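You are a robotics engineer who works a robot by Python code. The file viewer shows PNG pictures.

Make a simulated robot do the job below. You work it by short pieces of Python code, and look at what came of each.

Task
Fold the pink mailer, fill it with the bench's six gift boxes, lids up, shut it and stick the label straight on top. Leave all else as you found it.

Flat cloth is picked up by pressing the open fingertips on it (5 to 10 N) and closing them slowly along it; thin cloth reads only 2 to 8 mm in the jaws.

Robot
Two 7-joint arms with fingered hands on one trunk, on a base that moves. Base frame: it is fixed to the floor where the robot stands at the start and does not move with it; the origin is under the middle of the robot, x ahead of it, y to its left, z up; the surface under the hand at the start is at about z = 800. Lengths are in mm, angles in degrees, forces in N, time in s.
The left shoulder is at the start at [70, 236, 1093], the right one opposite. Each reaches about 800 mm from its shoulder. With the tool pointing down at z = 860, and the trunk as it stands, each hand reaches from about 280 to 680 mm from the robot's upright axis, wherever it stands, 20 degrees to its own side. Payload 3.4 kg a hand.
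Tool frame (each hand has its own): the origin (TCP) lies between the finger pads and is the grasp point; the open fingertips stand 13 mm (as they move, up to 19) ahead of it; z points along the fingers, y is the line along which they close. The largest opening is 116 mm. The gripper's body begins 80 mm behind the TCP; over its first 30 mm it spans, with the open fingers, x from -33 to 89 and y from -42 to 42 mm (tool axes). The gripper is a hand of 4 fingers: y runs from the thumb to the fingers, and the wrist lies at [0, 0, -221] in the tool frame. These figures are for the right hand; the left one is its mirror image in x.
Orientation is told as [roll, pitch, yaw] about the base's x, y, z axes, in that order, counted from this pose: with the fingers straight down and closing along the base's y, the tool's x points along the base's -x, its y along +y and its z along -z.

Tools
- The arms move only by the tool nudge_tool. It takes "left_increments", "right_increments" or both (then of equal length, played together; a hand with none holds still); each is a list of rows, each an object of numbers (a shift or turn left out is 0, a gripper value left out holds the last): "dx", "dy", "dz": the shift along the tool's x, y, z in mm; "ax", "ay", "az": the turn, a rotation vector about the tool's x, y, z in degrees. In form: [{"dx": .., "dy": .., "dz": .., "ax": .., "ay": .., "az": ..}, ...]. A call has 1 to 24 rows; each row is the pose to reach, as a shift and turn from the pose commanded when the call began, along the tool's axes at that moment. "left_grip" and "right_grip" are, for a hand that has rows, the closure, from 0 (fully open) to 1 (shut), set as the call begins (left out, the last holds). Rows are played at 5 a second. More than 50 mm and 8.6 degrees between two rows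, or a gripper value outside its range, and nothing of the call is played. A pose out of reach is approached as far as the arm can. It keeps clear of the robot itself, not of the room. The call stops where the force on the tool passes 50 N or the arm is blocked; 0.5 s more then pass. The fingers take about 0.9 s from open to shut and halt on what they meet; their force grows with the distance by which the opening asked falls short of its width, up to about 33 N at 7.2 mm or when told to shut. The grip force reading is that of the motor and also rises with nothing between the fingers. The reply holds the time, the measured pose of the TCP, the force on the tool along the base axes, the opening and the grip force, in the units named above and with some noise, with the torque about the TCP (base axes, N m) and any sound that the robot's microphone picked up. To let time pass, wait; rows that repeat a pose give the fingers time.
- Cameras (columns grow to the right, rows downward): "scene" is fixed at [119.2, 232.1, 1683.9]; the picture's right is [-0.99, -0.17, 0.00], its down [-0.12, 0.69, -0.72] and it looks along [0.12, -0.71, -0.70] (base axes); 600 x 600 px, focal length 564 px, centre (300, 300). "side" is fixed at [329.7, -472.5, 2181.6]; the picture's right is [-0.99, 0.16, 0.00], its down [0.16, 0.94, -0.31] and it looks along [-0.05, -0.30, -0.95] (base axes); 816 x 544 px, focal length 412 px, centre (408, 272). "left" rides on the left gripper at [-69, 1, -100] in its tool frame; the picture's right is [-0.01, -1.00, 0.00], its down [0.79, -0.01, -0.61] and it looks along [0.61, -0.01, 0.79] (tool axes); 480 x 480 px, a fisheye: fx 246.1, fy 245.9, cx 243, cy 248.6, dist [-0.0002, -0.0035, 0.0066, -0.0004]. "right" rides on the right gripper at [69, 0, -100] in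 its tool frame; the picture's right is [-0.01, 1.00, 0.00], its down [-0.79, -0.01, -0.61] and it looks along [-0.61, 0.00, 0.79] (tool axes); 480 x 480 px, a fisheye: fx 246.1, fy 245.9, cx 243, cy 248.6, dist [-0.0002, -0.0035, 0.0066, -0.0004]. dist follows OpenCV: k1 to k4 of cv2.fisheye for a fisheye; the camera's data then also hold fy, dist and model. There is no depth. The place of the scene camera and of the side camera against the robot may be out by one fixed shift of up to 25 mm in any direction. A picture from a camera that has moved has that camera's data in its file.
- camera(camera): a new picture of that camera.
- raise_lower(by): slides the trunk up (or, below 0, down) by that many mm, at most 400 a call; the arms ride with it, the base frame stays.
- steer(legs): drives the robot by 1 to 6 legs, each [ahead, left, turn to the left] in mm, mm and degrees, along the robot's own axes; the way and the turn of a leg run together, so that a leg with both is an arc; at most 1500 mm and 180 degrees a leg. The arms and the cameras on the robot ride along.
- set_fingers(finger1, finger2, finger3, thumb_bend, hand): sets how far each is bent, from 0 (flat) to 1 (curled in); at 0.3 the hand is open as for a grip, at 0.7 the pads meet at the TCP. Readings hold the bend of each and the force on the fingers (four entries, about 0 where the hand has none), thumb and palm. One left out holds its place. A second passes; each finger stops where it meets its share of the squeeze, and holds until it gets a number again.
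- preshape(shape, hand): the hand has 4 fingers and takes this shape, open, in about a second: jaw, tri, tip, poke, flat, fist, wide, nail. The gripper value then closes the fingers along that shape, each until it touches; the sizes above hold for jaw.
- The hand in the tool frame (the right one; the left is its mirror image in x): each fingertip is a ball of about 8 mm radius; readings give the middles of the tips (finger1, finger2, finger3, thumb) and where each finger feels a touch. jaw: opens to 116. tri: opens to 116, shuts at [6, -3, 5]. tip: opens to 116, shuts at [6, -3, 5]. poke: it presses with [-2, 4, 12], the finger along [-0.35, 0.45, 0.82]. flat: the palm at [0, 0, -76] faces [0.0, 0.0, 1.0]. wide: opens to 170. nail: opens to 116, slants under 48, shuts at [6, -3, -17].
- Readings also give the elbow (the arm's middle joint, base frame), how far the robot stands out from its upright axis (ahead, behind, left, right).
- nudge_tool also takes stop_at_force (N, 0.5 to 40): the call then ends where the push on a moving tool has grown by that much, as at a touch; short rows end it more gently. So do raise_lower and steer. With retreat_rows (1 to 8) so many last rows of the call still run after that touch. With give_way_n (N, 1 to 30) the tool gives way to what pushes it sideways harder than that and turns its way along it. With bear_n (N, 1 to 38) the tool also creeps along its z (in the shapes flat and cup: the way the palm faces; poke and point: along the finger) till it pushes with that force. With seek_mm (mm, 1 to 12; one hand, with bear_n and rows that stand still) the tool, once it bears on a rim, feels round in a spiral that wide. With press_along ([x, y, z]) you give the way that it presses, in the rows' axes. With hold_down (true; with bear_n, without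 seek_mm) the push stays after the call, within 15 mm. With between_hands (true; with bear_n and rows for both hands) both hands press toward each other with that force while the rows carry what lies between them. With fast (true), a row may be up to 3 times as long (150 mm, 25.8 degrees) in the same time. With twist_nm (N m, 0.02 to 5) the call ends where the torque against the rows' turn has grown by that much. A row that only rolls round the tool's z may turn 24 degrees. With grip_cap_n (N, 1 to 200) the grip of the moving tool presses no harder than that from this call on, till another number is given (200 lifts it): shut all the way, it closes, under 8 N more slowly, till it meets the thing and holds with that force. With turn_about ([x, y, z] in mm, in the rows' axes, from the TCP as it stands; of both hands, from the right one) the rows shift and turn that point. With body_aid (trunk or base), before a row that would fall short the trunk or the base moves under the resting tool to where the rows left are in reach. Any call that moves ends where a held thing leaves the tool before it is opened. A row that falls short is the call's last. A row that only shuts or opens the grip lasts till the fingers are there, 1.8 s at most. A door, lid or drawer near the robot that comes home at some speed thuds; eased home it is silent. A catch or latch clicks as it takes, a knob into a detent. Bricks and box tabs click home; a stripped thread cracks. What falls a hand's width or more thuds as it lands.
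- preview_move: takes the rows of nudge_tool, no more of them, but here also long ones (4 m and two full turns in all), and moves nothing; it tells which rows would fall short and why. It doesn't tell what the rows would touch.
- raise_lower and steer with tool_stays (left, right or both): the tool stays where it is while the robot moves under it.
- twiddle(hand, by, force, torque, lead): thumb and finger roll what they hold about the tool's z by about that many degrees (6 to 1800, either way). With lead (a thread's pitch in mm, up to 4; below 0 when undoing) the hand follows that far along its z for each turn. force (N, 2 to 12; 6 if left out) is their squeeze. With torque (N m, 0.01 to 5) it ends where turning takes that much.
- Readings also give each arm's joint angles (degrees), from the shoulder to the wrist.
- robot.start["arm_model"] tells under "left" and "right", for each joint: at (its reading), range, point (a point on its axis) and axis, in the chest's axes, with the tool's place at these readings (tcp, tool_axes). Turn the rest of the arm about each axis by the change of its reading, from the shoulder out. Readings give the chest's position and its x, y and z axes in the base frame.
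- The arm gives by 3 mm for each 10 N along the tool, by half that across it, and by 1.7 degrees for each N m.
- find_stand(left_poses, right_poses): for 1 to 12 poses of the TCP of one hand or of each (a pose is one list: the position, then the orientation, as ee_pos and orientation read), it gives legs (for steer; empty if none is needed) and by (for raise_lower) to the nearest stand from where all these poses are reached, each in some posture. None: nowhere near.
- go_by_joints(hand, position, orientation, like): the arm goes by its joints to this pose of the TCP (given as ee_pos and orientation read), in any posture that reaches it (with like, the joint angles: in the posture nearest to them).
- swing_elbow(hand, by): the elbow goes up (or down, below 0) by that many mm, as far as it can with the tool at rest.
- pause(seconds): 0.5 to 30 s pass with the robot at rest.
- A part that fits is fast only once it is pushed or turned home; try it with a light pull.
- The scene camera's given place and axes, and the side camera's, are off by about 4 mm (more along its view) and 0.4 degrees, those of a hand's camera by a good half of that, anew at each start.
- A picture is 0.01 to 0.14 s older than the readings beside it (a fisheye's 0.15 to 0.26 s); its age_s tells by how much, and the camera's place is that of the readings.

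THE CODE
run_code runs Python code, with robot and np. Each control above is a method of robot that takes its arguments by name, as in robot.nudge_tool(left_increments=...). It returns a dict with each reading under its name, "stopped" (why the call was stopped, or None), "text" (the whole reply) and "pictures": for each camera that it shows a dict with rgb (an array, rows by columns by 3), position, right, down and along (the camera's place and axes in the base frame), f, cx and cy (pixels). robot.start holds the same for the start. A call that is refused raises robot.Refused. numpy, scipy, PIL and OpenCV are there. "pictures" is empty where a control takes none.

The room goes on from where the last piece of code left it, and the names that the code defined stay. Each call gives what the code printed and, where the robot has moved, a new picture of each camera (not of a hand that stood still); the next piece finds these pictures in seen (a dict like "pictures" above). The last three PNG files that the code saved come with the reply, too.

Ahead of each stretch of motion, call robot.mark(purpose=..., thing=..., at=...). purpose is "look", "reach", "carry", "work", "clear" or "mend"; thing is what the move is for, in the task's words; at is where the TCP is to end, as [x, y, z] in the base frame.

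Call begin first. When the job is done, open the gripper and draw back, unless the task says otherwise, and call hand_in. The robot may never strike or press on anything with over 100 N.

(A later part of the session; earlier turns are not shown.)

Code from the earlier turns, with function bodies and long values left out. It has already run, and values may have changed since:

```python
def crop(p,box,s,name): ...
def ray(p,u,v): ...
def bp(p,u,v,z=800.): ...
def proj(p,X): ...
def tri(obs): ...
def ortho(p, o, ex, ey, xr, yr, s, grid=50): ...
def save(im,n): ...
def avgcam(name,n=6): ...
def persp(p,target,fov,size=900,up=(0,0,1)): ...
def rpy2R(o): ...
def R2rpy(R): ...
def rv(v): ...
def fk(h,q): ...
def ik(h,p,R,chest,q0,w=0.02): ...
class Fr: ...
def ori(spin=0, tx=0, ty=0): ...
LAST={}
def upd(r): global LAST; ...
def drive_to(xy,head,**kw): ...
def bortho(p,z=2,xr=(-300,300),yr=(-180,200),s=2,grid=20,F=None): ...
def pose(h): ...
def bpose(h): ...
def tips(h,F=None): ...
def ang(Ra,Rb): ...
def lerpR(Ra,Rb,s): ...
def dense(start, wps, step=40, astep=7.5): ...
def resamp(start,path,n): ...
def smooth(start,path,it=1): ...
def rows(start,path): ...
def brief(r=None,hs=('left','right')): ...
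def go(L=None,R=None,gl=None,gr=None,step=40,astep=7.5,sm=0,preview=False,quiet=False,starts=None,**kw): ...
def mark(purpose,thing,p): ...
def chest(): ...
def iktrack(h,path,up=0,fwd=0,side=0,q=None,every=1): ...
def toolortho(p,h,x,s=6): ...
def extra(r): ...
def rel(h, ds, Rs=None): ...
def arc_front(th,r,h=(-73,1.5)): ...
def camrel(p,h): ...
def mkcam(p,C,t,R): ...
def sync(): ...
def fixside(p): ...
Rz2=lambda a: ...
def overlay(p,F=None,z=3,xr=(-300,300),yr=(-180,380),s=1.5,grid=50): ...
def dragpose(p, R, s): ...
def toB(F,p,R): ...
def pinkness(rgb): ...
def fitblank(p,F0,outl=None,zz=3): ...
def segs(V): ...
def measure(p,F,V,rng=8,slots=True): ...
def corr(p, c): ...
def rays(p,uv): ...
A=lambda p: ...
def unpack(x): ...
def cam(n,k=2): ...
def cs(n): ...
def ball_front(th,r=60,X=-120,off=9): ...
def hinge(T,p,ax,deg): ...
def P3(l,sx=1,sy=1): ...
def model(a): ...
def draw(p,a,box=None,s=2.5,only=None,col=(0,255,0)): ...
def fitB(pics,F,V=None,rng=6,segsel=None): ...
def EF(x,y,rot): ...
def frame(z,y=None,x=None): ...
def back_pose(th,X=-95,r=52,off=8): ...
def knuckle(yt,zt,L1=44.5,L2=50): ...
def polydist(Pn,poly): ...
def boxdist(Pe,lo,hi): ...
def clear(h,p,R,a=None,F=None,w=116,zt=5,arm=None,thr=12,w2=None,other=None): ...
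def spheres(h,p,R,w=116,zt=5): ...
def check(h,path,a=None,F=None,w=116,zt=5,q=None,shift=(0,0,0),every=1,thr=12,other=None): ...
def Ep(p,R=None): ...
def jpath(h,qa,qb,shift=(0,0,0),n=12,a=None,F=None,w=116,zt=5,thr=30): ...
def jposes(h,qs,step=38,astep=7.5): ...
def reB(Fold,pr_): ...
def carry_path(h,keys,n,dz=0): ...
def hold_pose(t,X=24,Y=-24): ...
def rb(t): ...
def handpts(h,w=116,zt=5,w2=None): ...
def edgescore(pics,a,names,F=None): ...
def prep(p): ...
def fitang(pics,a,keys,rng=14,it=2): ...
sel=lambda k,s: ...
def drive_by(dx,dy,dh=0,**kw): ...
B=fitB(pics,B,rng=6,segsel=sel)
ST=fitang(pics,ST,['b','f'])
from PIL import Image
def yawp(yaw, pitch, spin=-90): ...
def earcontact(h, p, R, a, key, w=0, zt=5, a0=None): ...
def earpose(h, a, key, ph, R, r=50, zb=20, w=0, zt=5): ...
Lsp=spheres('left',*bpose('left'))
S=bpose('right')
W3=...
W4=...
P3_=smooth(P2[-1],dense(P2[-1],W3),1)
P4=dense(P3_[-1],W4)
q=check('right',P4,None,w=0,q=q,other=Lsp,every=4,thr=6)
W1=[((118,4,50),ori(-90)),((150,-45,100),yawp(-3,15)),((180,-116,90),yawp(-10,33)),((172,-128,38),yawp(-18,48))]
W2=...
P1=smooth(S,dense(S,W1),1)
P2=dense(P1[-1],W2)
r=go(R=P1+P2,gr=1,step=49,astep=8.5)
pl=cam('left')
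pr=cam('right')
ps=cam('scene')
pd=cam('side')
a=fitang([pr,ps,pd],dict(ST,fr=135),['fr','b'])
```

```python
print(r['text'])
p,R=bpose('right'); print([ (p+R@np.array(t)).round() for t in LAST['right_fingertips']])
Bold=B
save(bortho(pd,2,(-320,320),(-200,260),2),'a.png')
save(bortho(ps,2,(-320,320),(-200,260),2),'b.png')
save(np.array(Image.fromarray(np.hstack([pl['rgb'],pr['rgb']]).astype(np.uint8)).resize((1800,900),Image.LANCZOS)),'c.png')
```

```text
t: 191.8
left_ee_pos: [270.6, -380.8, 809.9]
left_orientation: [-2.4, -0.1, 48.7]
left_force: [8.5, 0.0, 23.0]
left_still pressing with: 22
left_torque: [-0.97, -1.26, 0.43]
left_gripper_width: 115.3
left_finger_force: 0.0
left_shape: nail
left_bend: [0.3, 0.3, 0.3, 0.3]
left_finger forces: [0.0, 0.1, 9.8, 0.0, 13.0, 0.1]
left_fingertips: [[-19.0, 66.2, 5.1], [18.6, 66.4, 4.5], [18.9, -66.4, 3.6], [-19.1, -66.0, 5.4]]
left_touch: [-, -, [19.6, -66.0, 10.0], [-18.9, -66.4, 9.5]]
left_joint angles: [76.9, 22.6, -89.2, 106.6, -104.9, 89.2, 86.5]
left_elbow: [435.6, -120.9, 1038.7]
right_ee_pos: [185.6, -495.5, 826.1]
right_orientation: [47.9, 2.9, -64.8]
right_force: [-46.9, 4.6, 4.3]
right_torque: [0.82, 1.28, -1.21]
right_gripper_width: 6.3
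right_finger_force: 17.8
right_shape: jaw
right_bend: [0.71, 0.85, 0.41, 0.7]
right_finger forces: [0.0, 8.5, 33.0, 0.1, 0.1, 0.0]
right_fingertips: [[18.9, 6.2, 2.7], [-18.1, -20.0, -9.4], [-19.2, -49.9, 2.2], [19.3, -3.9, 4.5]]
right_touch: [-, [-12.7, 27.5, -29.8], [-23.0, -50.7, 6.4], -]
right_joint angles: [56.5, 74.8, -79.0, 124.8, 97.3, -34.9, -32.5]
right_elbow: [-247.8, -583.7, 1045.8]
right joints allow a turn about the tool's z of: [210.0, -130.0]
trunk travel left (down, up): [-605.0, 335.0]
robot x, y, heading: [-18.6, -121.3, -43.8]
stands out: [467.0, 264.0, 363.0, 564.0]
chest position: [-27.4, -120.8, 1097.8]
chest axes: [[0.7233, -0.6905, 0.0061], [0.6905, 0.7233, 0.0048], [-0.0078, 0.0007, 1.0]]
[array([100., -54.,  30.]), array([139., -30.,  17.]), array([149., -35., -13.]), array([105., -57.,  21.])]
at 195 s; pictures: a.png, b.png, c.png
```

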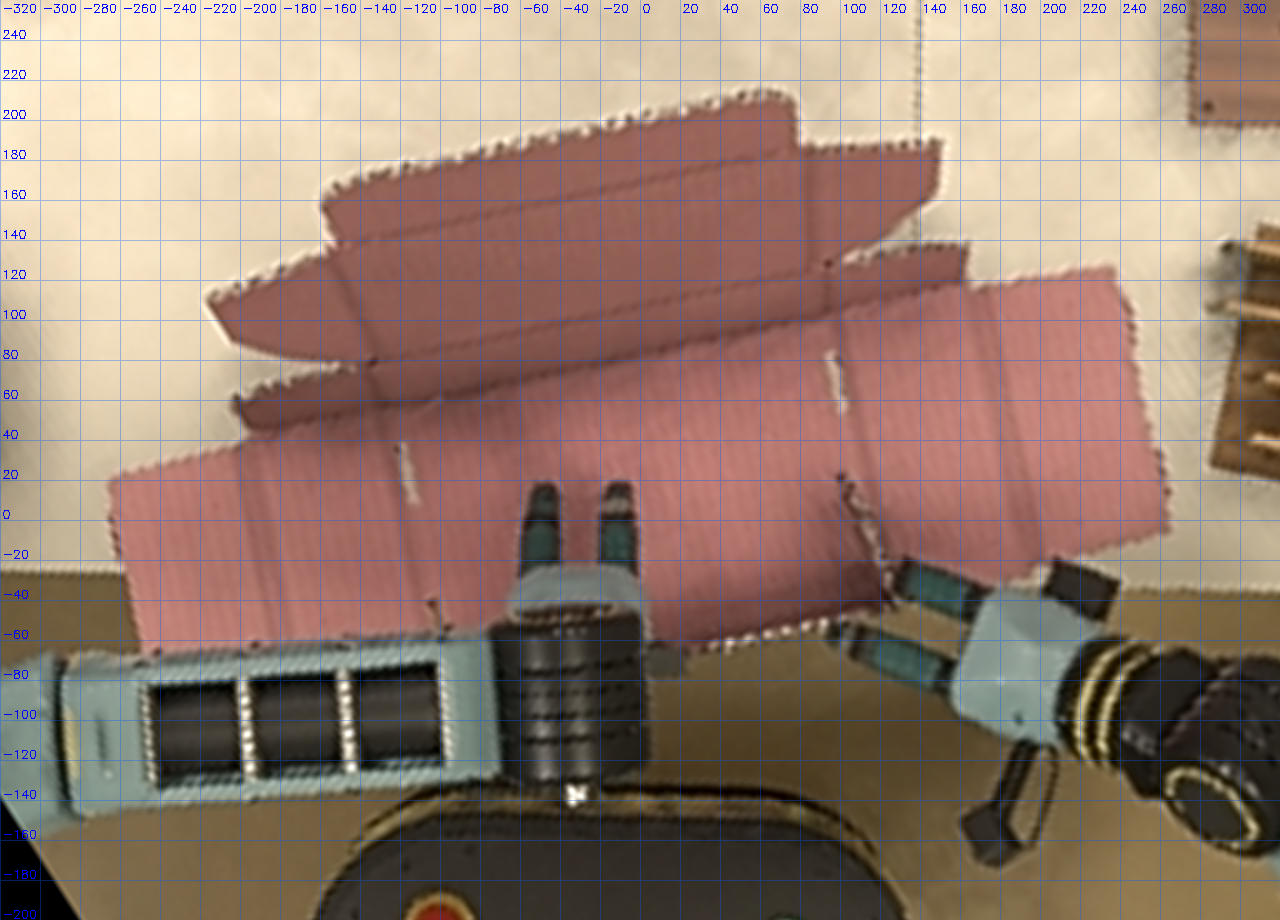

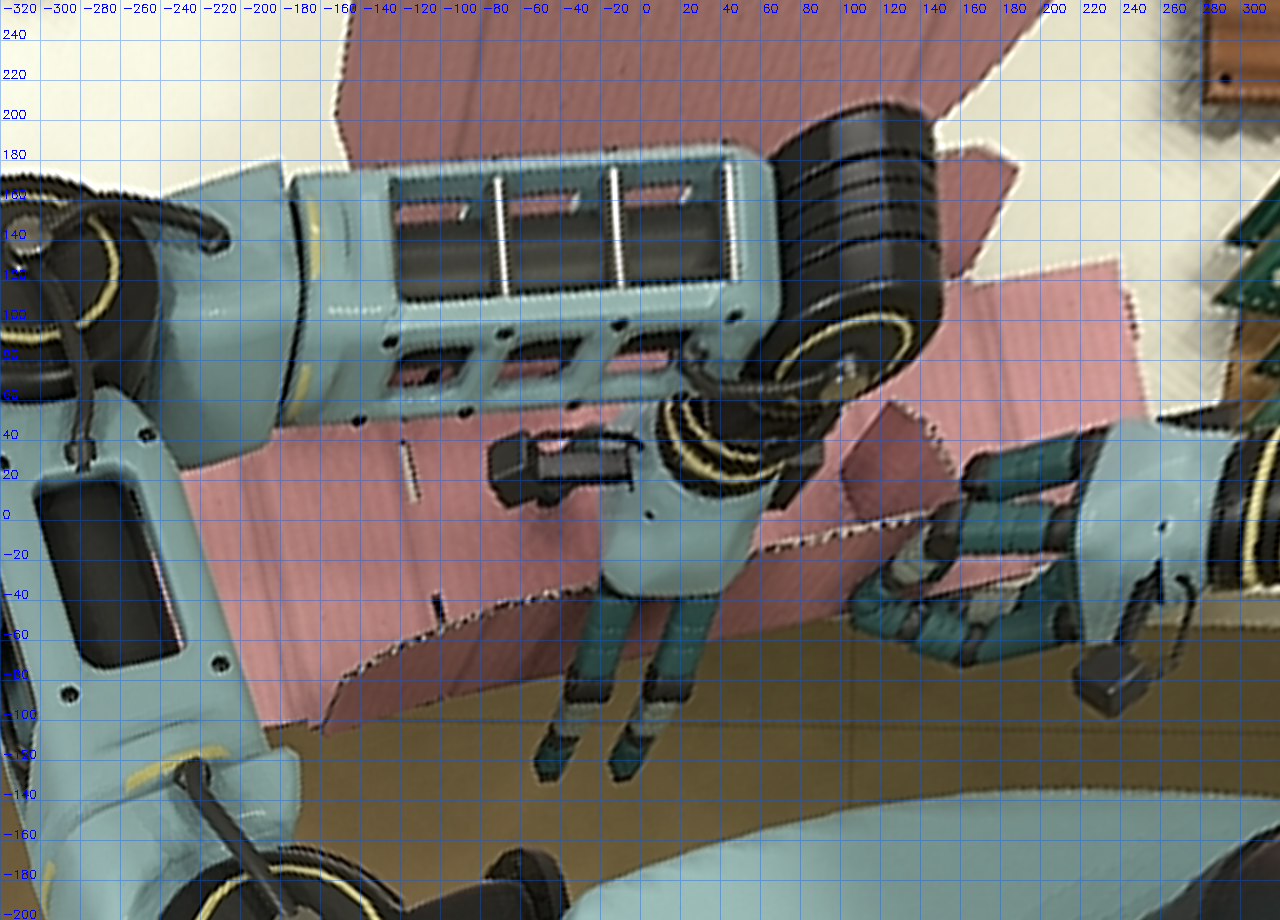

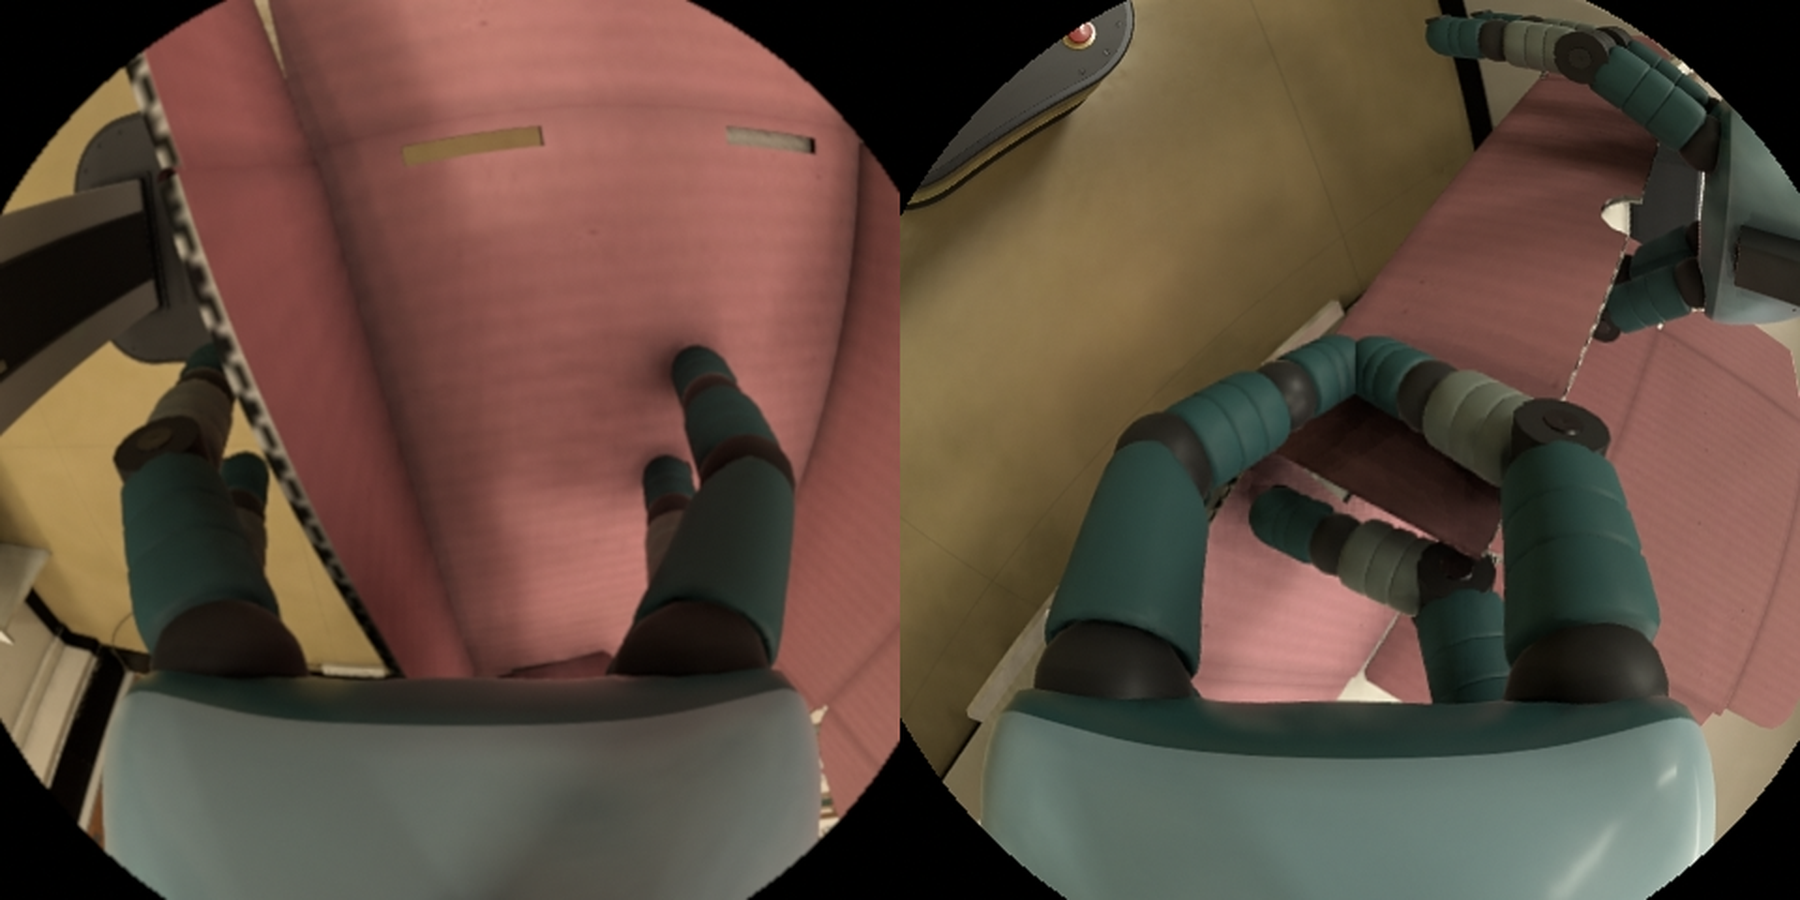

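```python
mark('mend','right hand off the bench edge',(150,-95,30))
r=go(R=[((125,-55,28),yawp(-20,50),25),((150,-95,30),yawp(-20,50),25)],starts={'right':P2[-1]})
print(LAST['right_bend'],LAST['right_fingertips'])
pl=cam('left'); pr=cam('right'); ps=cam('scene'); pd=cam('side')
Bn=Fr(Bold.w([-1,10,0]),Bold.head+11.8)
Bn=fitB([pl,ps,pd],Bn,rng=6,segsel=sel); B=Bn
a=fitang([pl,pr,ps,pd],dict(ST,f=78,fr=50),['f','b','fr','fl','br'],rng=20)
brief()
save(np.hstack([draw(pr,a,s=1.7),draw(ps,a,(170,220,410,460),s=3.4)]),'a.png')
save(np.hstack([draw(pl,a,s=1.7),draw(pd,a,(320,310,520,510),s=4.08)]),'b.png')
```

```text
>> left_touch: [-, -, [19.4, -64.5, 9.1], [-19.6, -65.9, 10.3]]
right p [150.2 -96.2  25.4] z [-0.72, 0.26, -0.64] x [-0.34, -0.94, 0.0] F [-0.7  0.9 -0.4] w 0.2 gf 17.9 ff [0.1, 0.0, 0.0, 0.0, 0.0, 0.0] q [49, 92, -79, 134, 113, -28, -56]
[0.71, 0.82, 0.6, 0.7] [[19.0, 6.4, 4.4], [-18.8, -16.0, -6.2], [-18.0, -23.3, 4.4], [18.9, -2.7, 3.9]]
fit 102 0.47 E [-3.4 35.7  0. ] 12.74
{'f': 87.0, 'b': 71.5, 'fr': 49.0, 'fl': -7.5, 'br': -0.5}
left p [-40.9 -53.6  11.2] z [0.01, 0.03, -1.0] x [0.98, -0.2, 0.0] F [-2.3 -1.  20.4] w 114.9 gf 0.0 ff [0.4, 0.0, 9.9, 0.0, 10.8, 0.0] q [77, 22, -89, 107, -104, 90, 86]
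right p [ 123.7 -134.8   25.4] z [-0.65, 0.41, -0.64] x [-0.54, -0.84, 0.0] F [-0.5  1.  -0.4] w 0.2 gf 17.9 ff [0.1, 0.0, 0.0, 0.0, 0.0, 0.0] q [49, 92, -79, 134, 113, -28, -56]
at 198 s; pictures: scene, right, side, a.png, b.png
```

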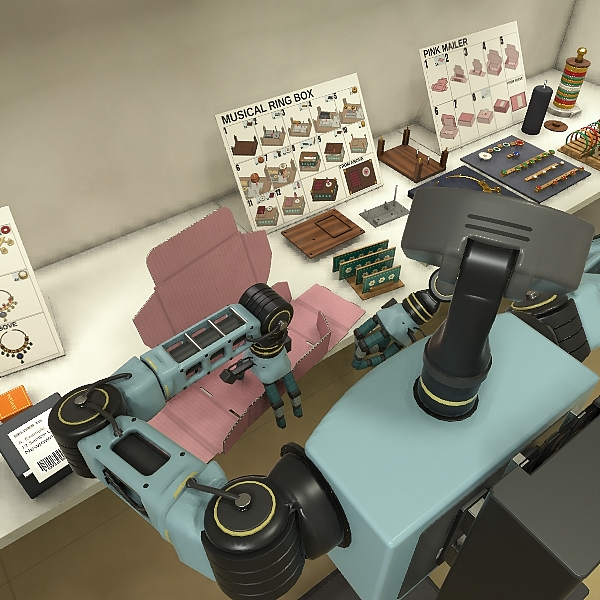

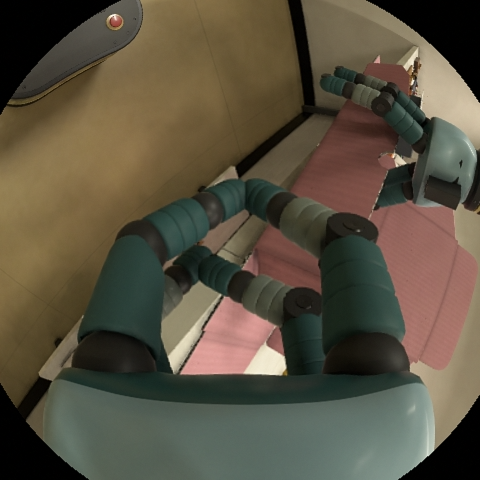

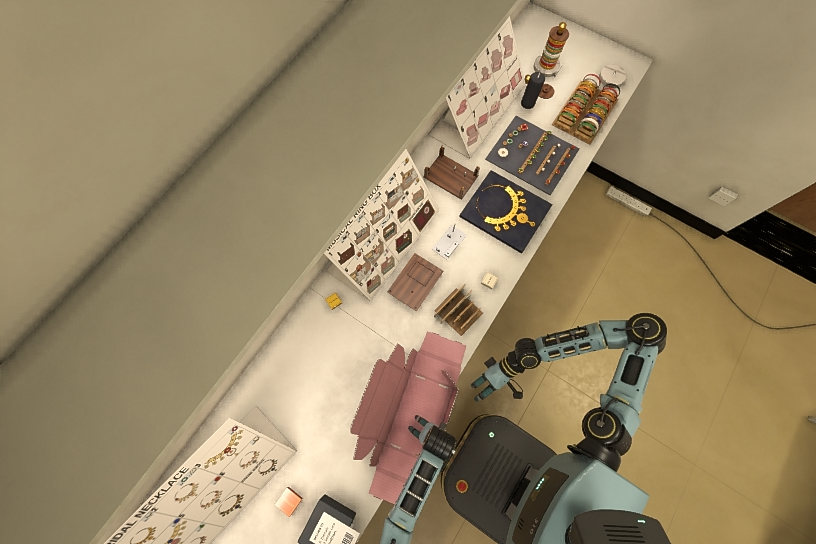

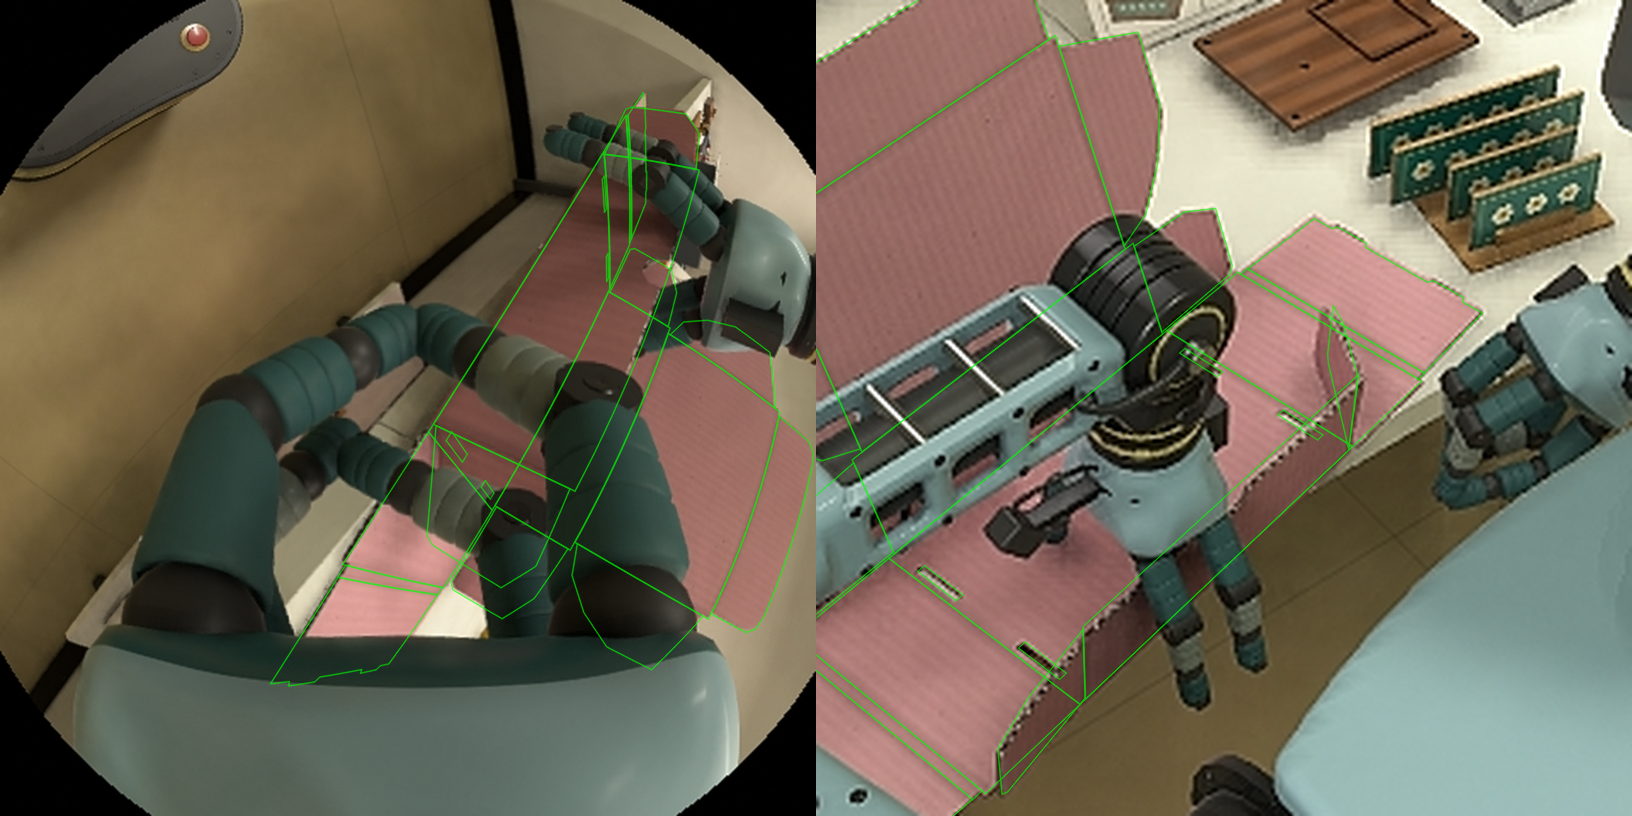

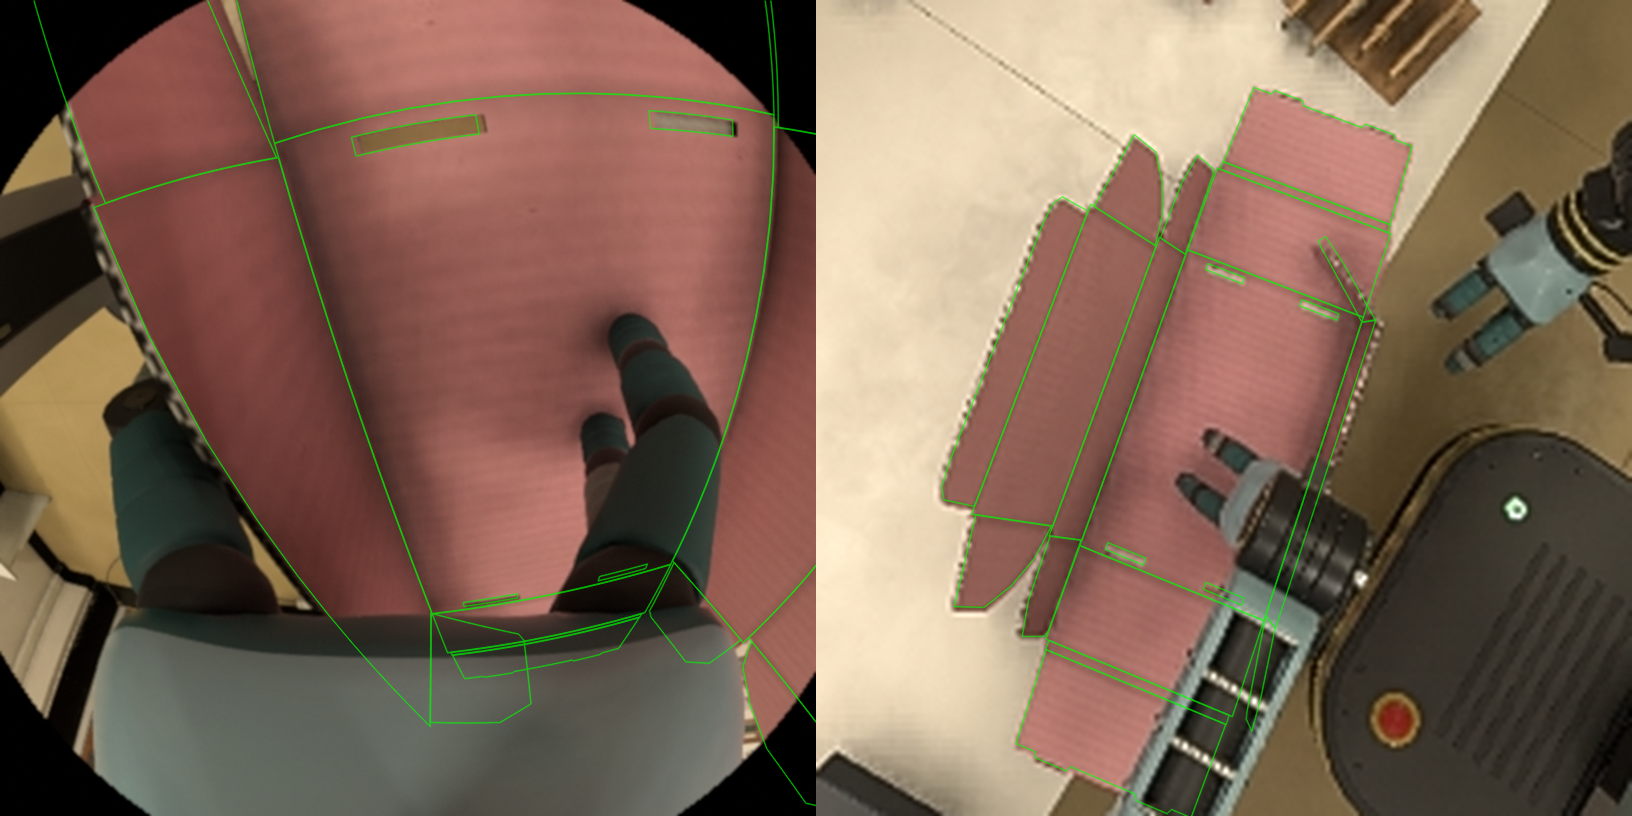

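```python
ST.update(f=85,b=71.5,fr=49,fl=-7,br=0)
Lsp=spheres('left',*bpose('left'))
S=bpose('right')
WA=[((165,-112,33),yawp(-24,50),25),((166,-72,31),yawp(-20,50),25)]
check('right',dense(S,WA),ST,w=12,other=Lsp)
mark('reach','pink mailer: front right ear',(166,-72,31))
r=go(R=WA,gr=0.9,sm=1)
print(LAST['right_bend'],LAST['right_fingertips'])
```

```text
0 [ 144. -123.   29.] [51, 90, -78, 127, 123, -36, -68]  {}
1 [ 165. -112.   33.] [53, 88, -76, 120, 128, -44, -75]  {}
2 [166. -92.  32.] [54, 83, -75, 115, 128, -47, -75]  {'fing-bench': 9, 'tip-bench': 9, 'fing-or': 10, 'tip-or': 7, 'fing-sr': 11, 'tip-sr': 9, 'fing-ir': 11}
3 [166. -72.  31.] [56, 78, -75, 110, 127, -51, -75]  {'knuck-bench': 10, 'fing-bench': 8, 'tip-bench': 8, 'tip-fr': 10, 'fing-or': 7, 'tip-or': 6, 'fing-sr': 7, 'tip-sr': 8, 'knuck-ir': 9, 'fing-ir': 7, 'tip-ir': 11}
  >> left_touch: [[-20.1, 31.7, -58.7], -, [18.9, -65.9, 10.3], [-18.9, -66.0, 10.4]]
right p [166.3 -72.6  31.1] z [-0.72, 0.27, -0.64] x [-0.35, -0.94, 0.0] F [-0.5 -0.3  0.3] w 11.5 gf 0.0 ff [0.0, 0.0, 0.0, 0.1, 0.0, 0.0] q [54, 78, -73, 110, 126, -51, -75]
[0.66, 0.66, 0.66, 0.66] [[19.3, 14.0, 5.2], [-18.7, 13.2, 5.1], [-19.6, -14.6, 4.1], [19.4, -14.2, 5.9]]
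at 200 s; pictures: scene, right, side
```

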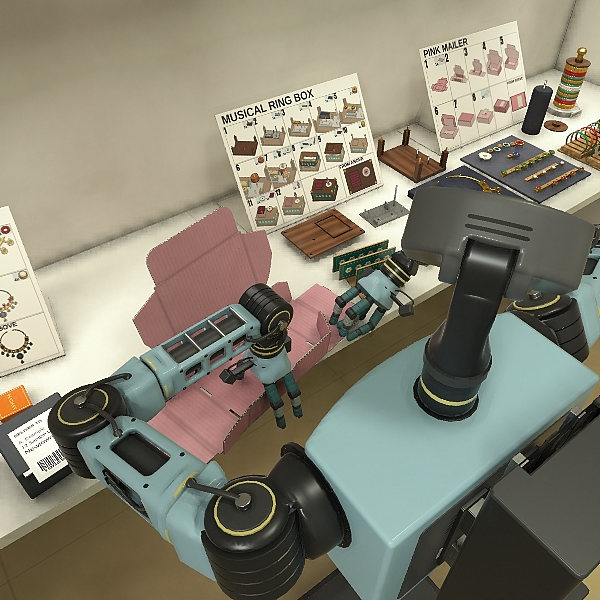

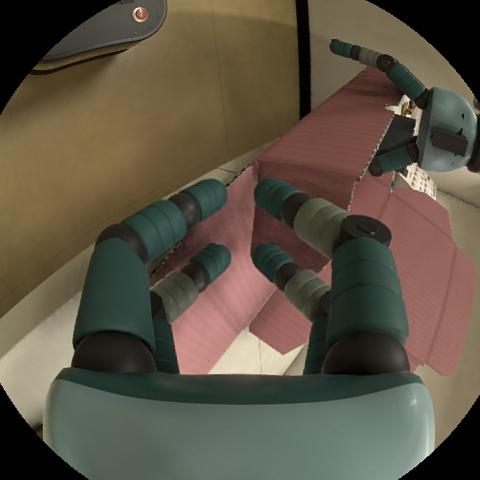

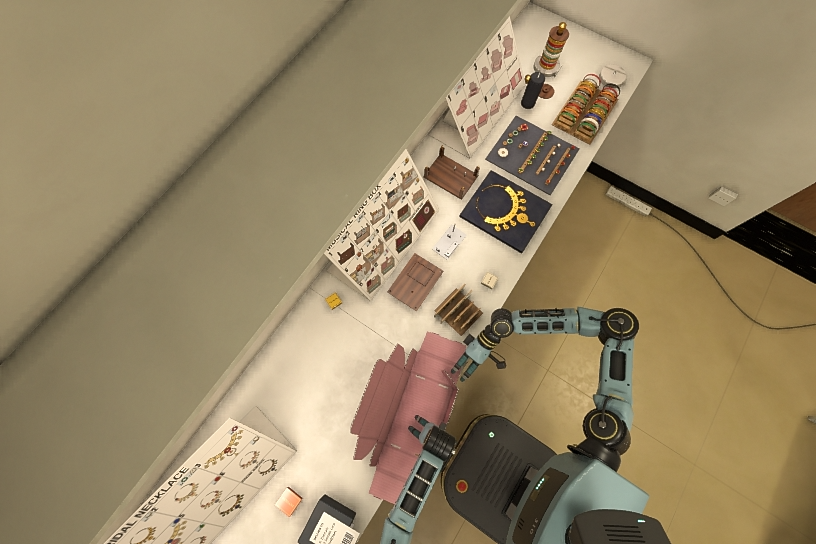

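```python
S=bpose('right')
W2=[((157,-56,31),yawp(-20,50),15),((145,-35,31),None,15),((128,-23,31),None,15),((112,-21,31),None,12),((104,-23,31),None,9)]
P2=dense(S,W2)
for p,R in P2[-4:]:
    c=earcontact('right',p,R,ST,'fr',w=12); print(p.round(),c,{k:v for k,v in clear('right',p,R,dict(ST,fr=c[0] if c else -5),w=12,other=Lsp,thr=5).items() if not k.endswith('-fr')})
mark('work','pink mailer: fold the front right ear in',(104,-23,31))
r=go(R=P2,stop_at_force=7)
pl=cam('left'); pr=cam('right'); ps=cam('scene'); pd=cam('side')
a=fitang([pr,ps,pd],dict(ST,fr=135),['f','fr','b'])
B2=fitB([pl,ps,pd],B,rng=4,segsel=sel)
brief(hs=['left'])
save(np.hstack([draw(pr,a,s=1.7),draw(ps,a,(170,220,410,460),s=3.4)]),'a.png')
```

```text
[128. -23.  31.] (np.float64(107.0), 'tip', 39, 33, np.float64(-9.3)) {}
[120. -22.  31.] (np.float64(117.5), 'tip', 41, 33, np.float64(-9.6)) {}
[112. -21.  31.] (np.float64(125.5), 'tip', 45, 33, np.float64(-9.3)) {}
[104. -23.  31.] (np.float64(135.0), 'tip', 47, 33, np.float64(-9.5)) {}
  >> left_touch: [[-20.4, 32.1, -58.4], -, [18.5, -65.8, 10.5], [-19.5, -65.2, 10.1]]
  >> right_touch: [[23.5, 16.7, 13.9], -, -, -]
right p [104.1 -20.6  28.7] z [-0.72, 0.26, -0.65] x [-0.34, -0.94, 0.0] F [0.6 0.8 0.2] w 11.5 gf 0.1 ff [0.6, 0.0, 0.0, 0.1, 0.0, 0.0] q [60, 64, -77, 106, 117, -48, -62]
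{'f': 85.5, 'fr': 137.0, 'b': 71.5}
fit 78 0.36 E [-4.  35.8  0. ] 12.8
left p [-41.  -53.8  11.3] z [0.01, 0.03, -1.0] x [0.98, -0.21, 0.0] F [-3.3 -3.5 21.5] w 115.5 gf 0.0 ff [0.8, 0.0, 12.9, 0.0, 8.8, 0.1] q [77, 22, -89, 107, -104, 89, 86]
at 204 s; pictures: scene, right, side, a.png
```

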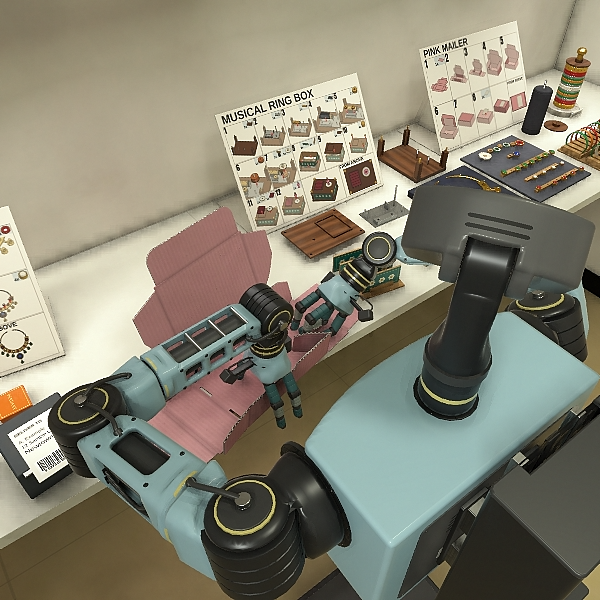

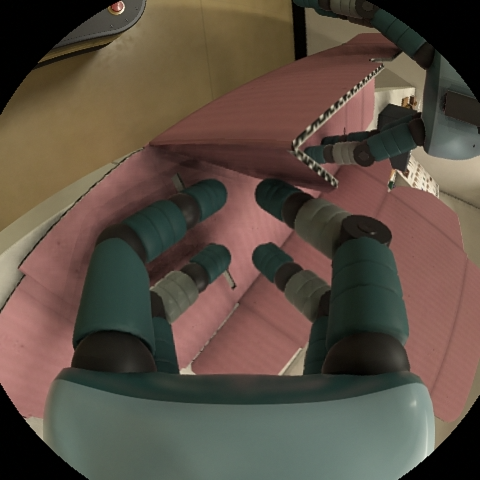

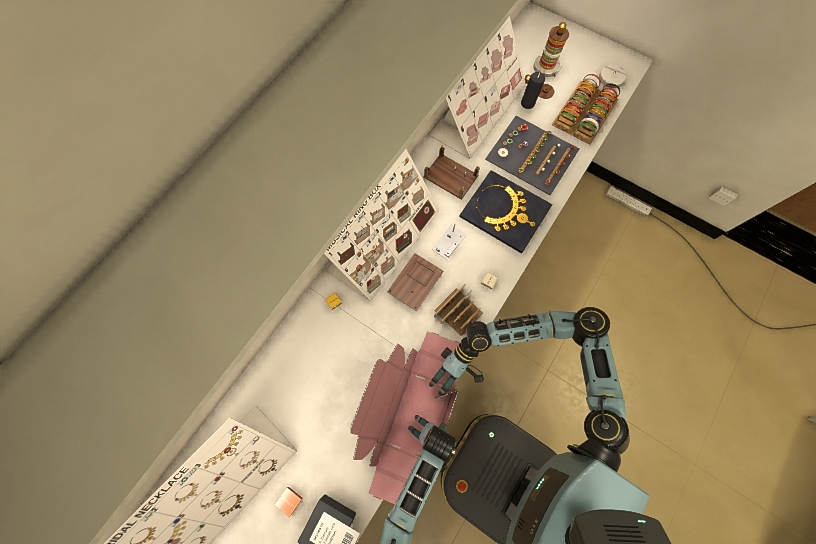

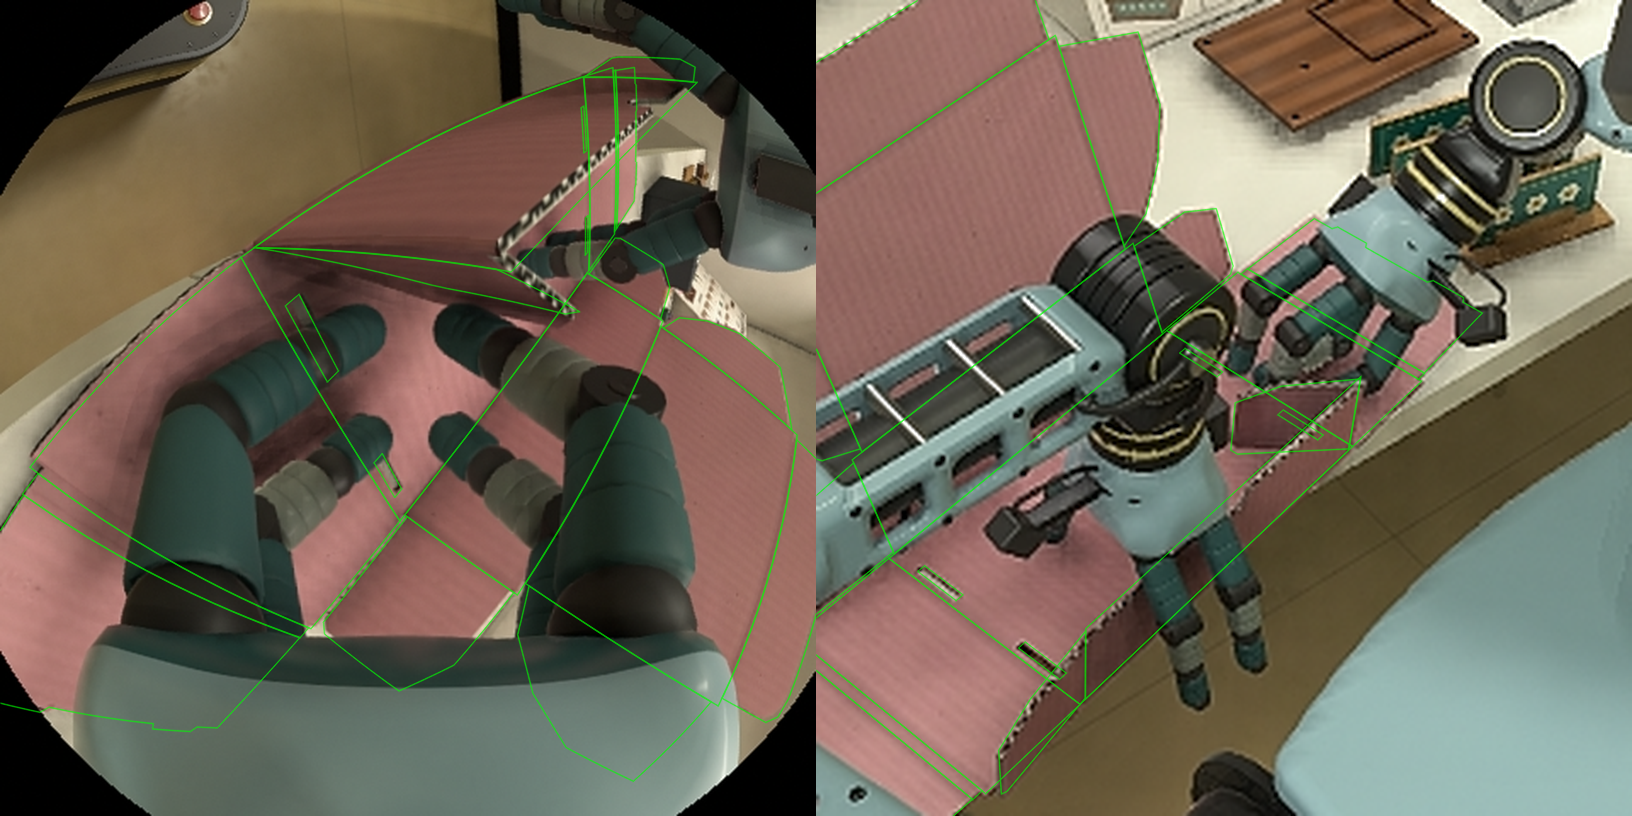

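```python
B=B2; ST.update(f=83,fr=70)
Lsp=spheres('left',*bpose('left')); S=bpose('right')
W3=[((135,-12,35),yawp(-18,46)),((185,10,62),yawp(-14,36)),((192,70,92),yawp(-10,28)),((190,124,86),yawp(-8,28)),((178,128,40),yawp(-8,36))]
W4=[((168,110,33),yawp(-6,40),15),((165,88,32),yawp(-2,44),15),((158,62,31),yawp(4,47),15),((146,40,31),yawp(10,50),15),((128,27,31),yawp(12,50),15),((112,25,31),None,12),((102,27,31),None,7)]
P3_=smooth(S,dense(S,W3),1); P4=dense(P3_[-1],W4); a=dict(ST)
q=check('right',P3_,a,w=12,other=Lsp,every=3,thr=10)
for p,R in P4:
    c=earcontact('right',p,R,a,'br',w=12); print(p.round(),c,{k:v for k,v in clear('right',p,R,dict(a,br=c[0] if c else 0),w=12,other=Lsp,thr=7).items() if not k.endswith('-br')})
q=check('right',P4,None,w=12,q=q,other=Lsp,every=4,thr=6)
r=go(R=P3_+P4[:8],preview=True,step=49,astep=8.5)
```

```text
0 [134. -12.  37.] [63, 62, -76, 100, 117, -56, -64]  {'fing-fr': 1, 'tip-fr': -4}
1 [160.  -1.  48.] [68, 60, -76, 95, 115, -63, -64]  {'fing-fr': 0, 'tip-fr': -3}
3 [188.  40.  77.] [77, 50, -77, 80, 110, -77, -66]  {}
5 [191.  97.  89.] [83, 34, -79, 56, 108, -85, -74]  {'knuck-dr': 0, 'fing-dr': 3}
6 [189. 118.  81.] [83, 27, -79, 44, 108, -86, -80]  {'knuck-dr': 4, 'fing-dr': 5}
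7 [184. 126.  63.] [81, 23, -78, 35, 110, -85, -86]  {'tip-br': 10, 'knuck-dr': -2, 'fing-dr': 4}
8 [178. 128.  40.] [78, 20, -76, 29, 112, -85, -91]  {'fing-br': 9, 'knuck-dr': 5}
[173. 119.  36.] (np.float64(2.5), 'fing', 46, 70, np.float64(-8.4)) {'knuck-dr': 5}
[168. 110.  33.] (np.float64(16.5), 'fing', 42, 64, np.float64(-10.8)) {}
[166.  99.  32.] (np.float64(29.5), 'fing', 44, 60, np.float64(-10.5)) {}
[165.  88.  32.] (np.float64(40.5), 'fing', 48, 56, np.float64(-10.6)) {'knuck-dr': 7}
[162.  75.  32.] (np.float64(52.0), 'fing', 54, 52, np.float64(-10.8)) {}
[158.  62.  31.] (np.float64(60.5), 'tip', 53, 24, np.float64(-9.5)) {'tip-or': 6}
[152.  51.  31.] (np.float64(69.5), 'tip', 59, 21, np.float64(-9.3)) {'tip-or': 6}
[146.  40.  31.] (np.float64(76.5), 'tip', 67, 17, np.float64(-9.2)) {'fing-or': 7, 'tip-or': 6}
[137.  34.  31.] (np.float64(91.0), 'tip', 34, 27, np.float64(-9.4)) {'fing-or': 7, 'tip-or': 6}
[128.  27.  31.] (np.float64(104.0), 'tip', 39, 25, np.float64(-9.3)) {'fing-or': 7, 'tip-or': 6}
[120.  26.  31.] (np.float64(114.5), 'tip', 41, 24, np.float64(-9.5)) {'tip-base': 7, 'fing-or': 7, 'tip-or': 6}
[112.  25.  31.] (np.float64(123.0), 'tip', 45, 24, np.float64(-9.3)) {'tip-base': 6, 'fing-or': 7, 'tip-or': 6}
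[107.  26.  31.] (np.float64(129.0), 'tip', 46, 24, np.float64(-9.4)) {'tip-base': 6, 'fing-or': 7, 'tip-or': 6}
[102.  27.  31.] (np.float64(134.5), 'tip', 47, 25, np.float64(-9.5)) {'fing-base': 7, 'tip-base': 6, 'fing-or': 7, 'tip-or': 7}
0 [173. 119.  36.] [76, 23, -75, 35, 113, -84, -90]  {}
4 [162.  75.  32.] [71, 31, -72, 46, 118, -87, -95]  {}
8 [137.  34.  31.] [67, 34, -71, 54, 121, -91, -99]  {}
12 [107.  26.  31.] [66, 34, -72, 61, 121, -87, -95]  {}
13 [102.  27.  31.] [66, 34, -72, 61, 121, -87, -94]  {}
17 rows; every row is in reach
right fingertips at the last pose, as now bent (base frame): [[245.0, -571.0, 841.0], [280.0, -584.0, 840.0], [274.0, -601.0, 820.0], [239.0, -588.0, 819.0]]
at 204 s; pictures: scene, side
```

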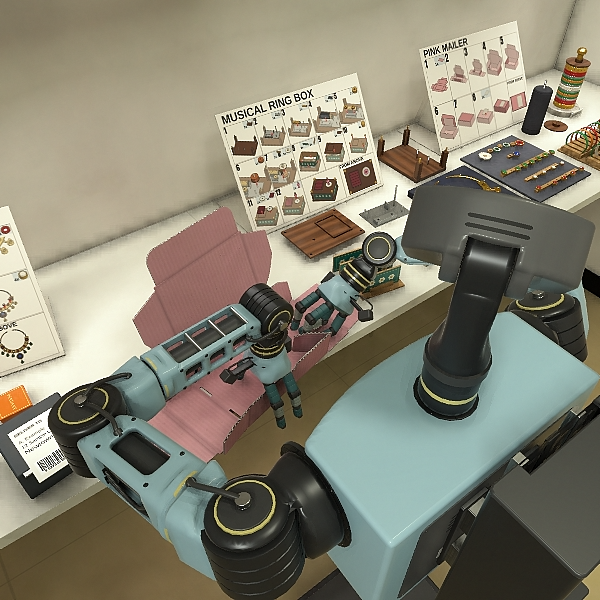

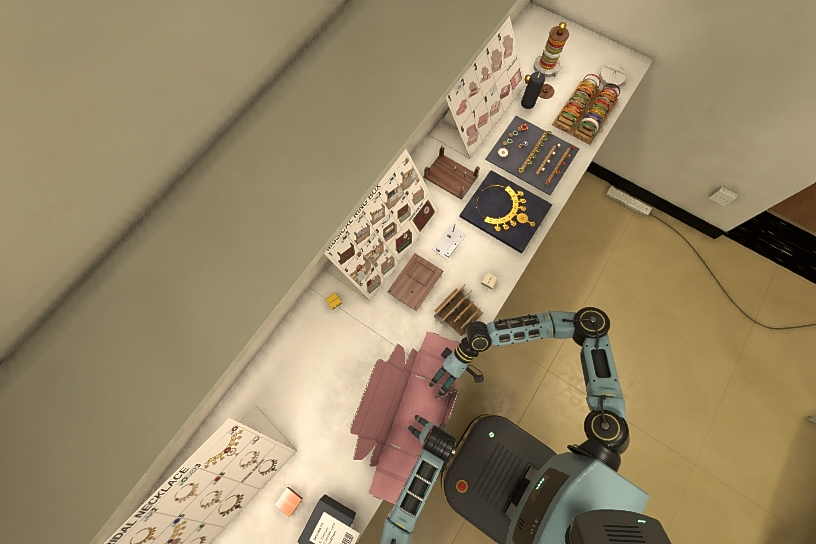

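```python
W3=[((135,-5,35),yawp(-18,46)),((190,15,55),yawp(-16,40)),((215,70,66),yawp(-14,36)),((212,118,62),yawp(-12,36)),((180,124,38),yawp(-10,40))]
W4=[((168,108,33),yawp(-7,43),20),((165,88,32),yawp(-2,45),15),((158,62,31),yawp(4,47),15),((146,40,31),yawp(10,50),15),((128,27,31),yawp(12,50),15),((112,25,31),None,12),((100,27,31),None,7)]
P3_=smooth(S,dense(S,W3),1); P4=dense(P3_[-1],W4)
q=check('right',P3_,a,w=12,other=Lsp,every=3,thr=12)
r=go(R=P3_,preview=True,step=49,astep=8.5)
```

```text
0 [134.  -7.  36.] [63, 61, -76, 99, 117, -56, -65]  {'fing-fr': 2, 'tip-fr': -5, 'tip-or': 11}
1 [162.   5.  45.] [66, 60, -76, 93, 117, -62, -66]  {'fing-fr': 2, 'tip-fr': 0}
3 [202.  42.  60.] [73, 52, -76, 77, 115, -73, -71]  {}
6 [208. 113.  60.] [78, 31, -77, 43, 114, -83, -84]  {'tip-br': 9}
7 [196. 121.  50.] [78, 26, -76, 36, 115, -83, -88]  {'fing-br': 11, 'tip-br': 6}
8 [180. 124.  38.] [76, 24, -75, 33, 116, -83, -90]  {'fing-br': 6, 'tip-br': 11, 'knuck-dr': 10}
9 rows; every row is in reach
right fingertips at the last pose, as now bent (base frame): [[308.0, -638.0, 846.0], [337.0, -663.0, 845.0], [323.0, -679.0, 828.0], [295.0, -654.0, 828.0]]
at 204 s; pictures: scene, side
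```

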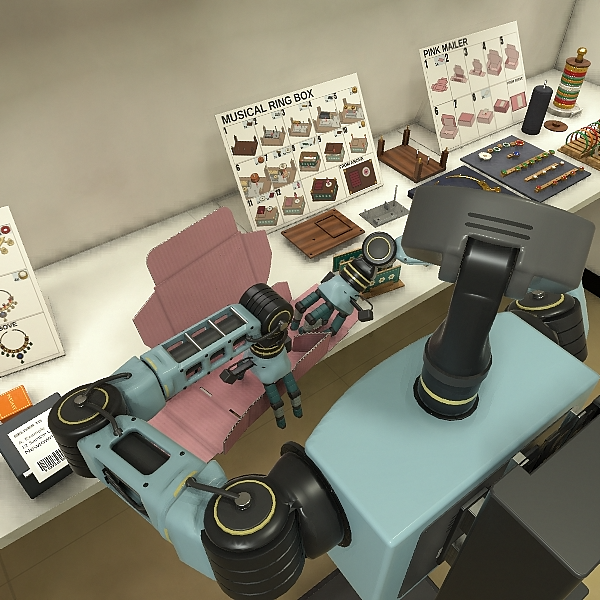

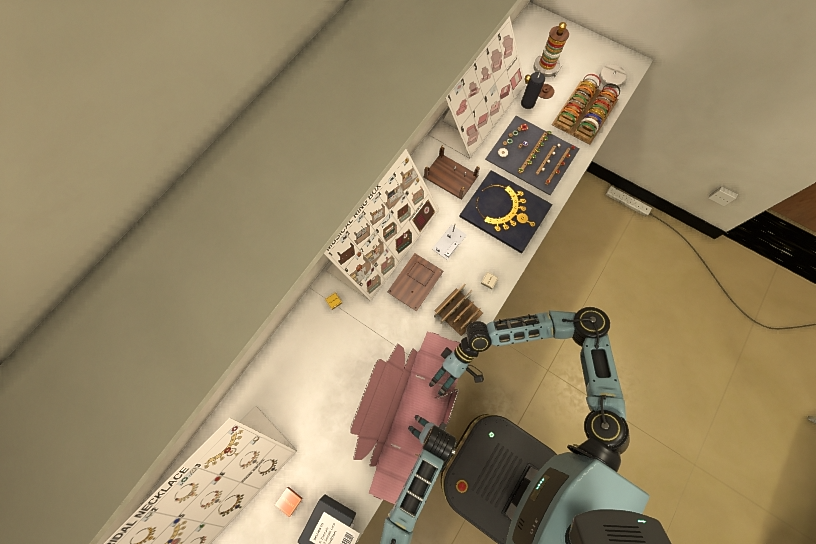

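```python
W3=[((135,-5,35),yawp(-18,46)),((190,15,55),yawp(-16,40)),((217,70,66),yawp(-14,36)),((214,122,62),yawp(-12,36)),((180,126,38),yawp(-10,40))]
P3_=smooth(S,dense(S,W3),1)
mark('reach','pink mailer: back right ear',(180,126,38))
r=go(R=P3_,step=49,astep=8.5)
ok=np.linalg.norm(LAST['right_force'])<3 and not r['stopped']
if ok:
    mark('work','pink mailer: fold the back right ear in',(100,27,31))
    r=go(R=W4,stop_at_force=7)
pl=cam('left'); pr=cam('right'); ps=cam('scene'); pd=cam('side')
a=fitang([pr,ps,pd],dict(ST,br=132),['b','br','f','fr'])
B2=fitB([pl,ps,pd],B,rng=4,segsel=sel)
brief(hs=['left'])
save(np.hstack([draw(pr,a,s=1.7),draw(ps,a,(170,220,410,460),s=3.4)]),'a.png')
```

```text
>> left_touch: [[-21.1, 30.6, -59.5], -, [19.0, -65.9, 9.8], [-19.0, -66.7, 9.7]]
right p [179.2 125.   41. ] z [-0.63, 0.11, -0.76] x [-0.18, -0.98, -0.0] F [ 0.  -0.8 -0.1] w 11.5 gf 0.0 ff [0.0, 0.0, 0.1, 0.0, 0.0, 0.1] q [76, 26, -74, 37, 114, -82, -88]
  >> left_touch: [[-20.4, 30.9, -59.1], -, [19.5, -65.9, 9.9], [-19.1, -65.8, 9.7]]
  >> right_touch: [-, [-22.7, 15.5, 14.4], -, -]
right p [101.4  26.4  31.2] z [-0.75, -0.15, -0.64] x [0.2, -0.98, 0.0] F [1.3 0.  0.9] w 11.5 gf 0.0 ff [0.0, 0.6, 0.0, 0.0, 0.0, 0.1] q [67, 35, -73, 64, 122, -85, -94]
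{'b': 74.0, 'br': 128.0, 'f': 86.0, 'fr': 66.5}
fit 74 0.26 E [-4.1 35.2  0. ] 12.62
left p [-40.5 -53.9  11.1] z [0.01, 0.03, -1.0] x [0.98, -0.21, 0.0] F [-2.5 -1.2 21.4] w 115.5 gf 0.1 ff [0.8, 0.0, 9.5, 0.0, 11.4, 0.0] q [77, 22, -89, 107, -104, 89, 86]
at 212 s; pictures: scene, right, side, a.png
```

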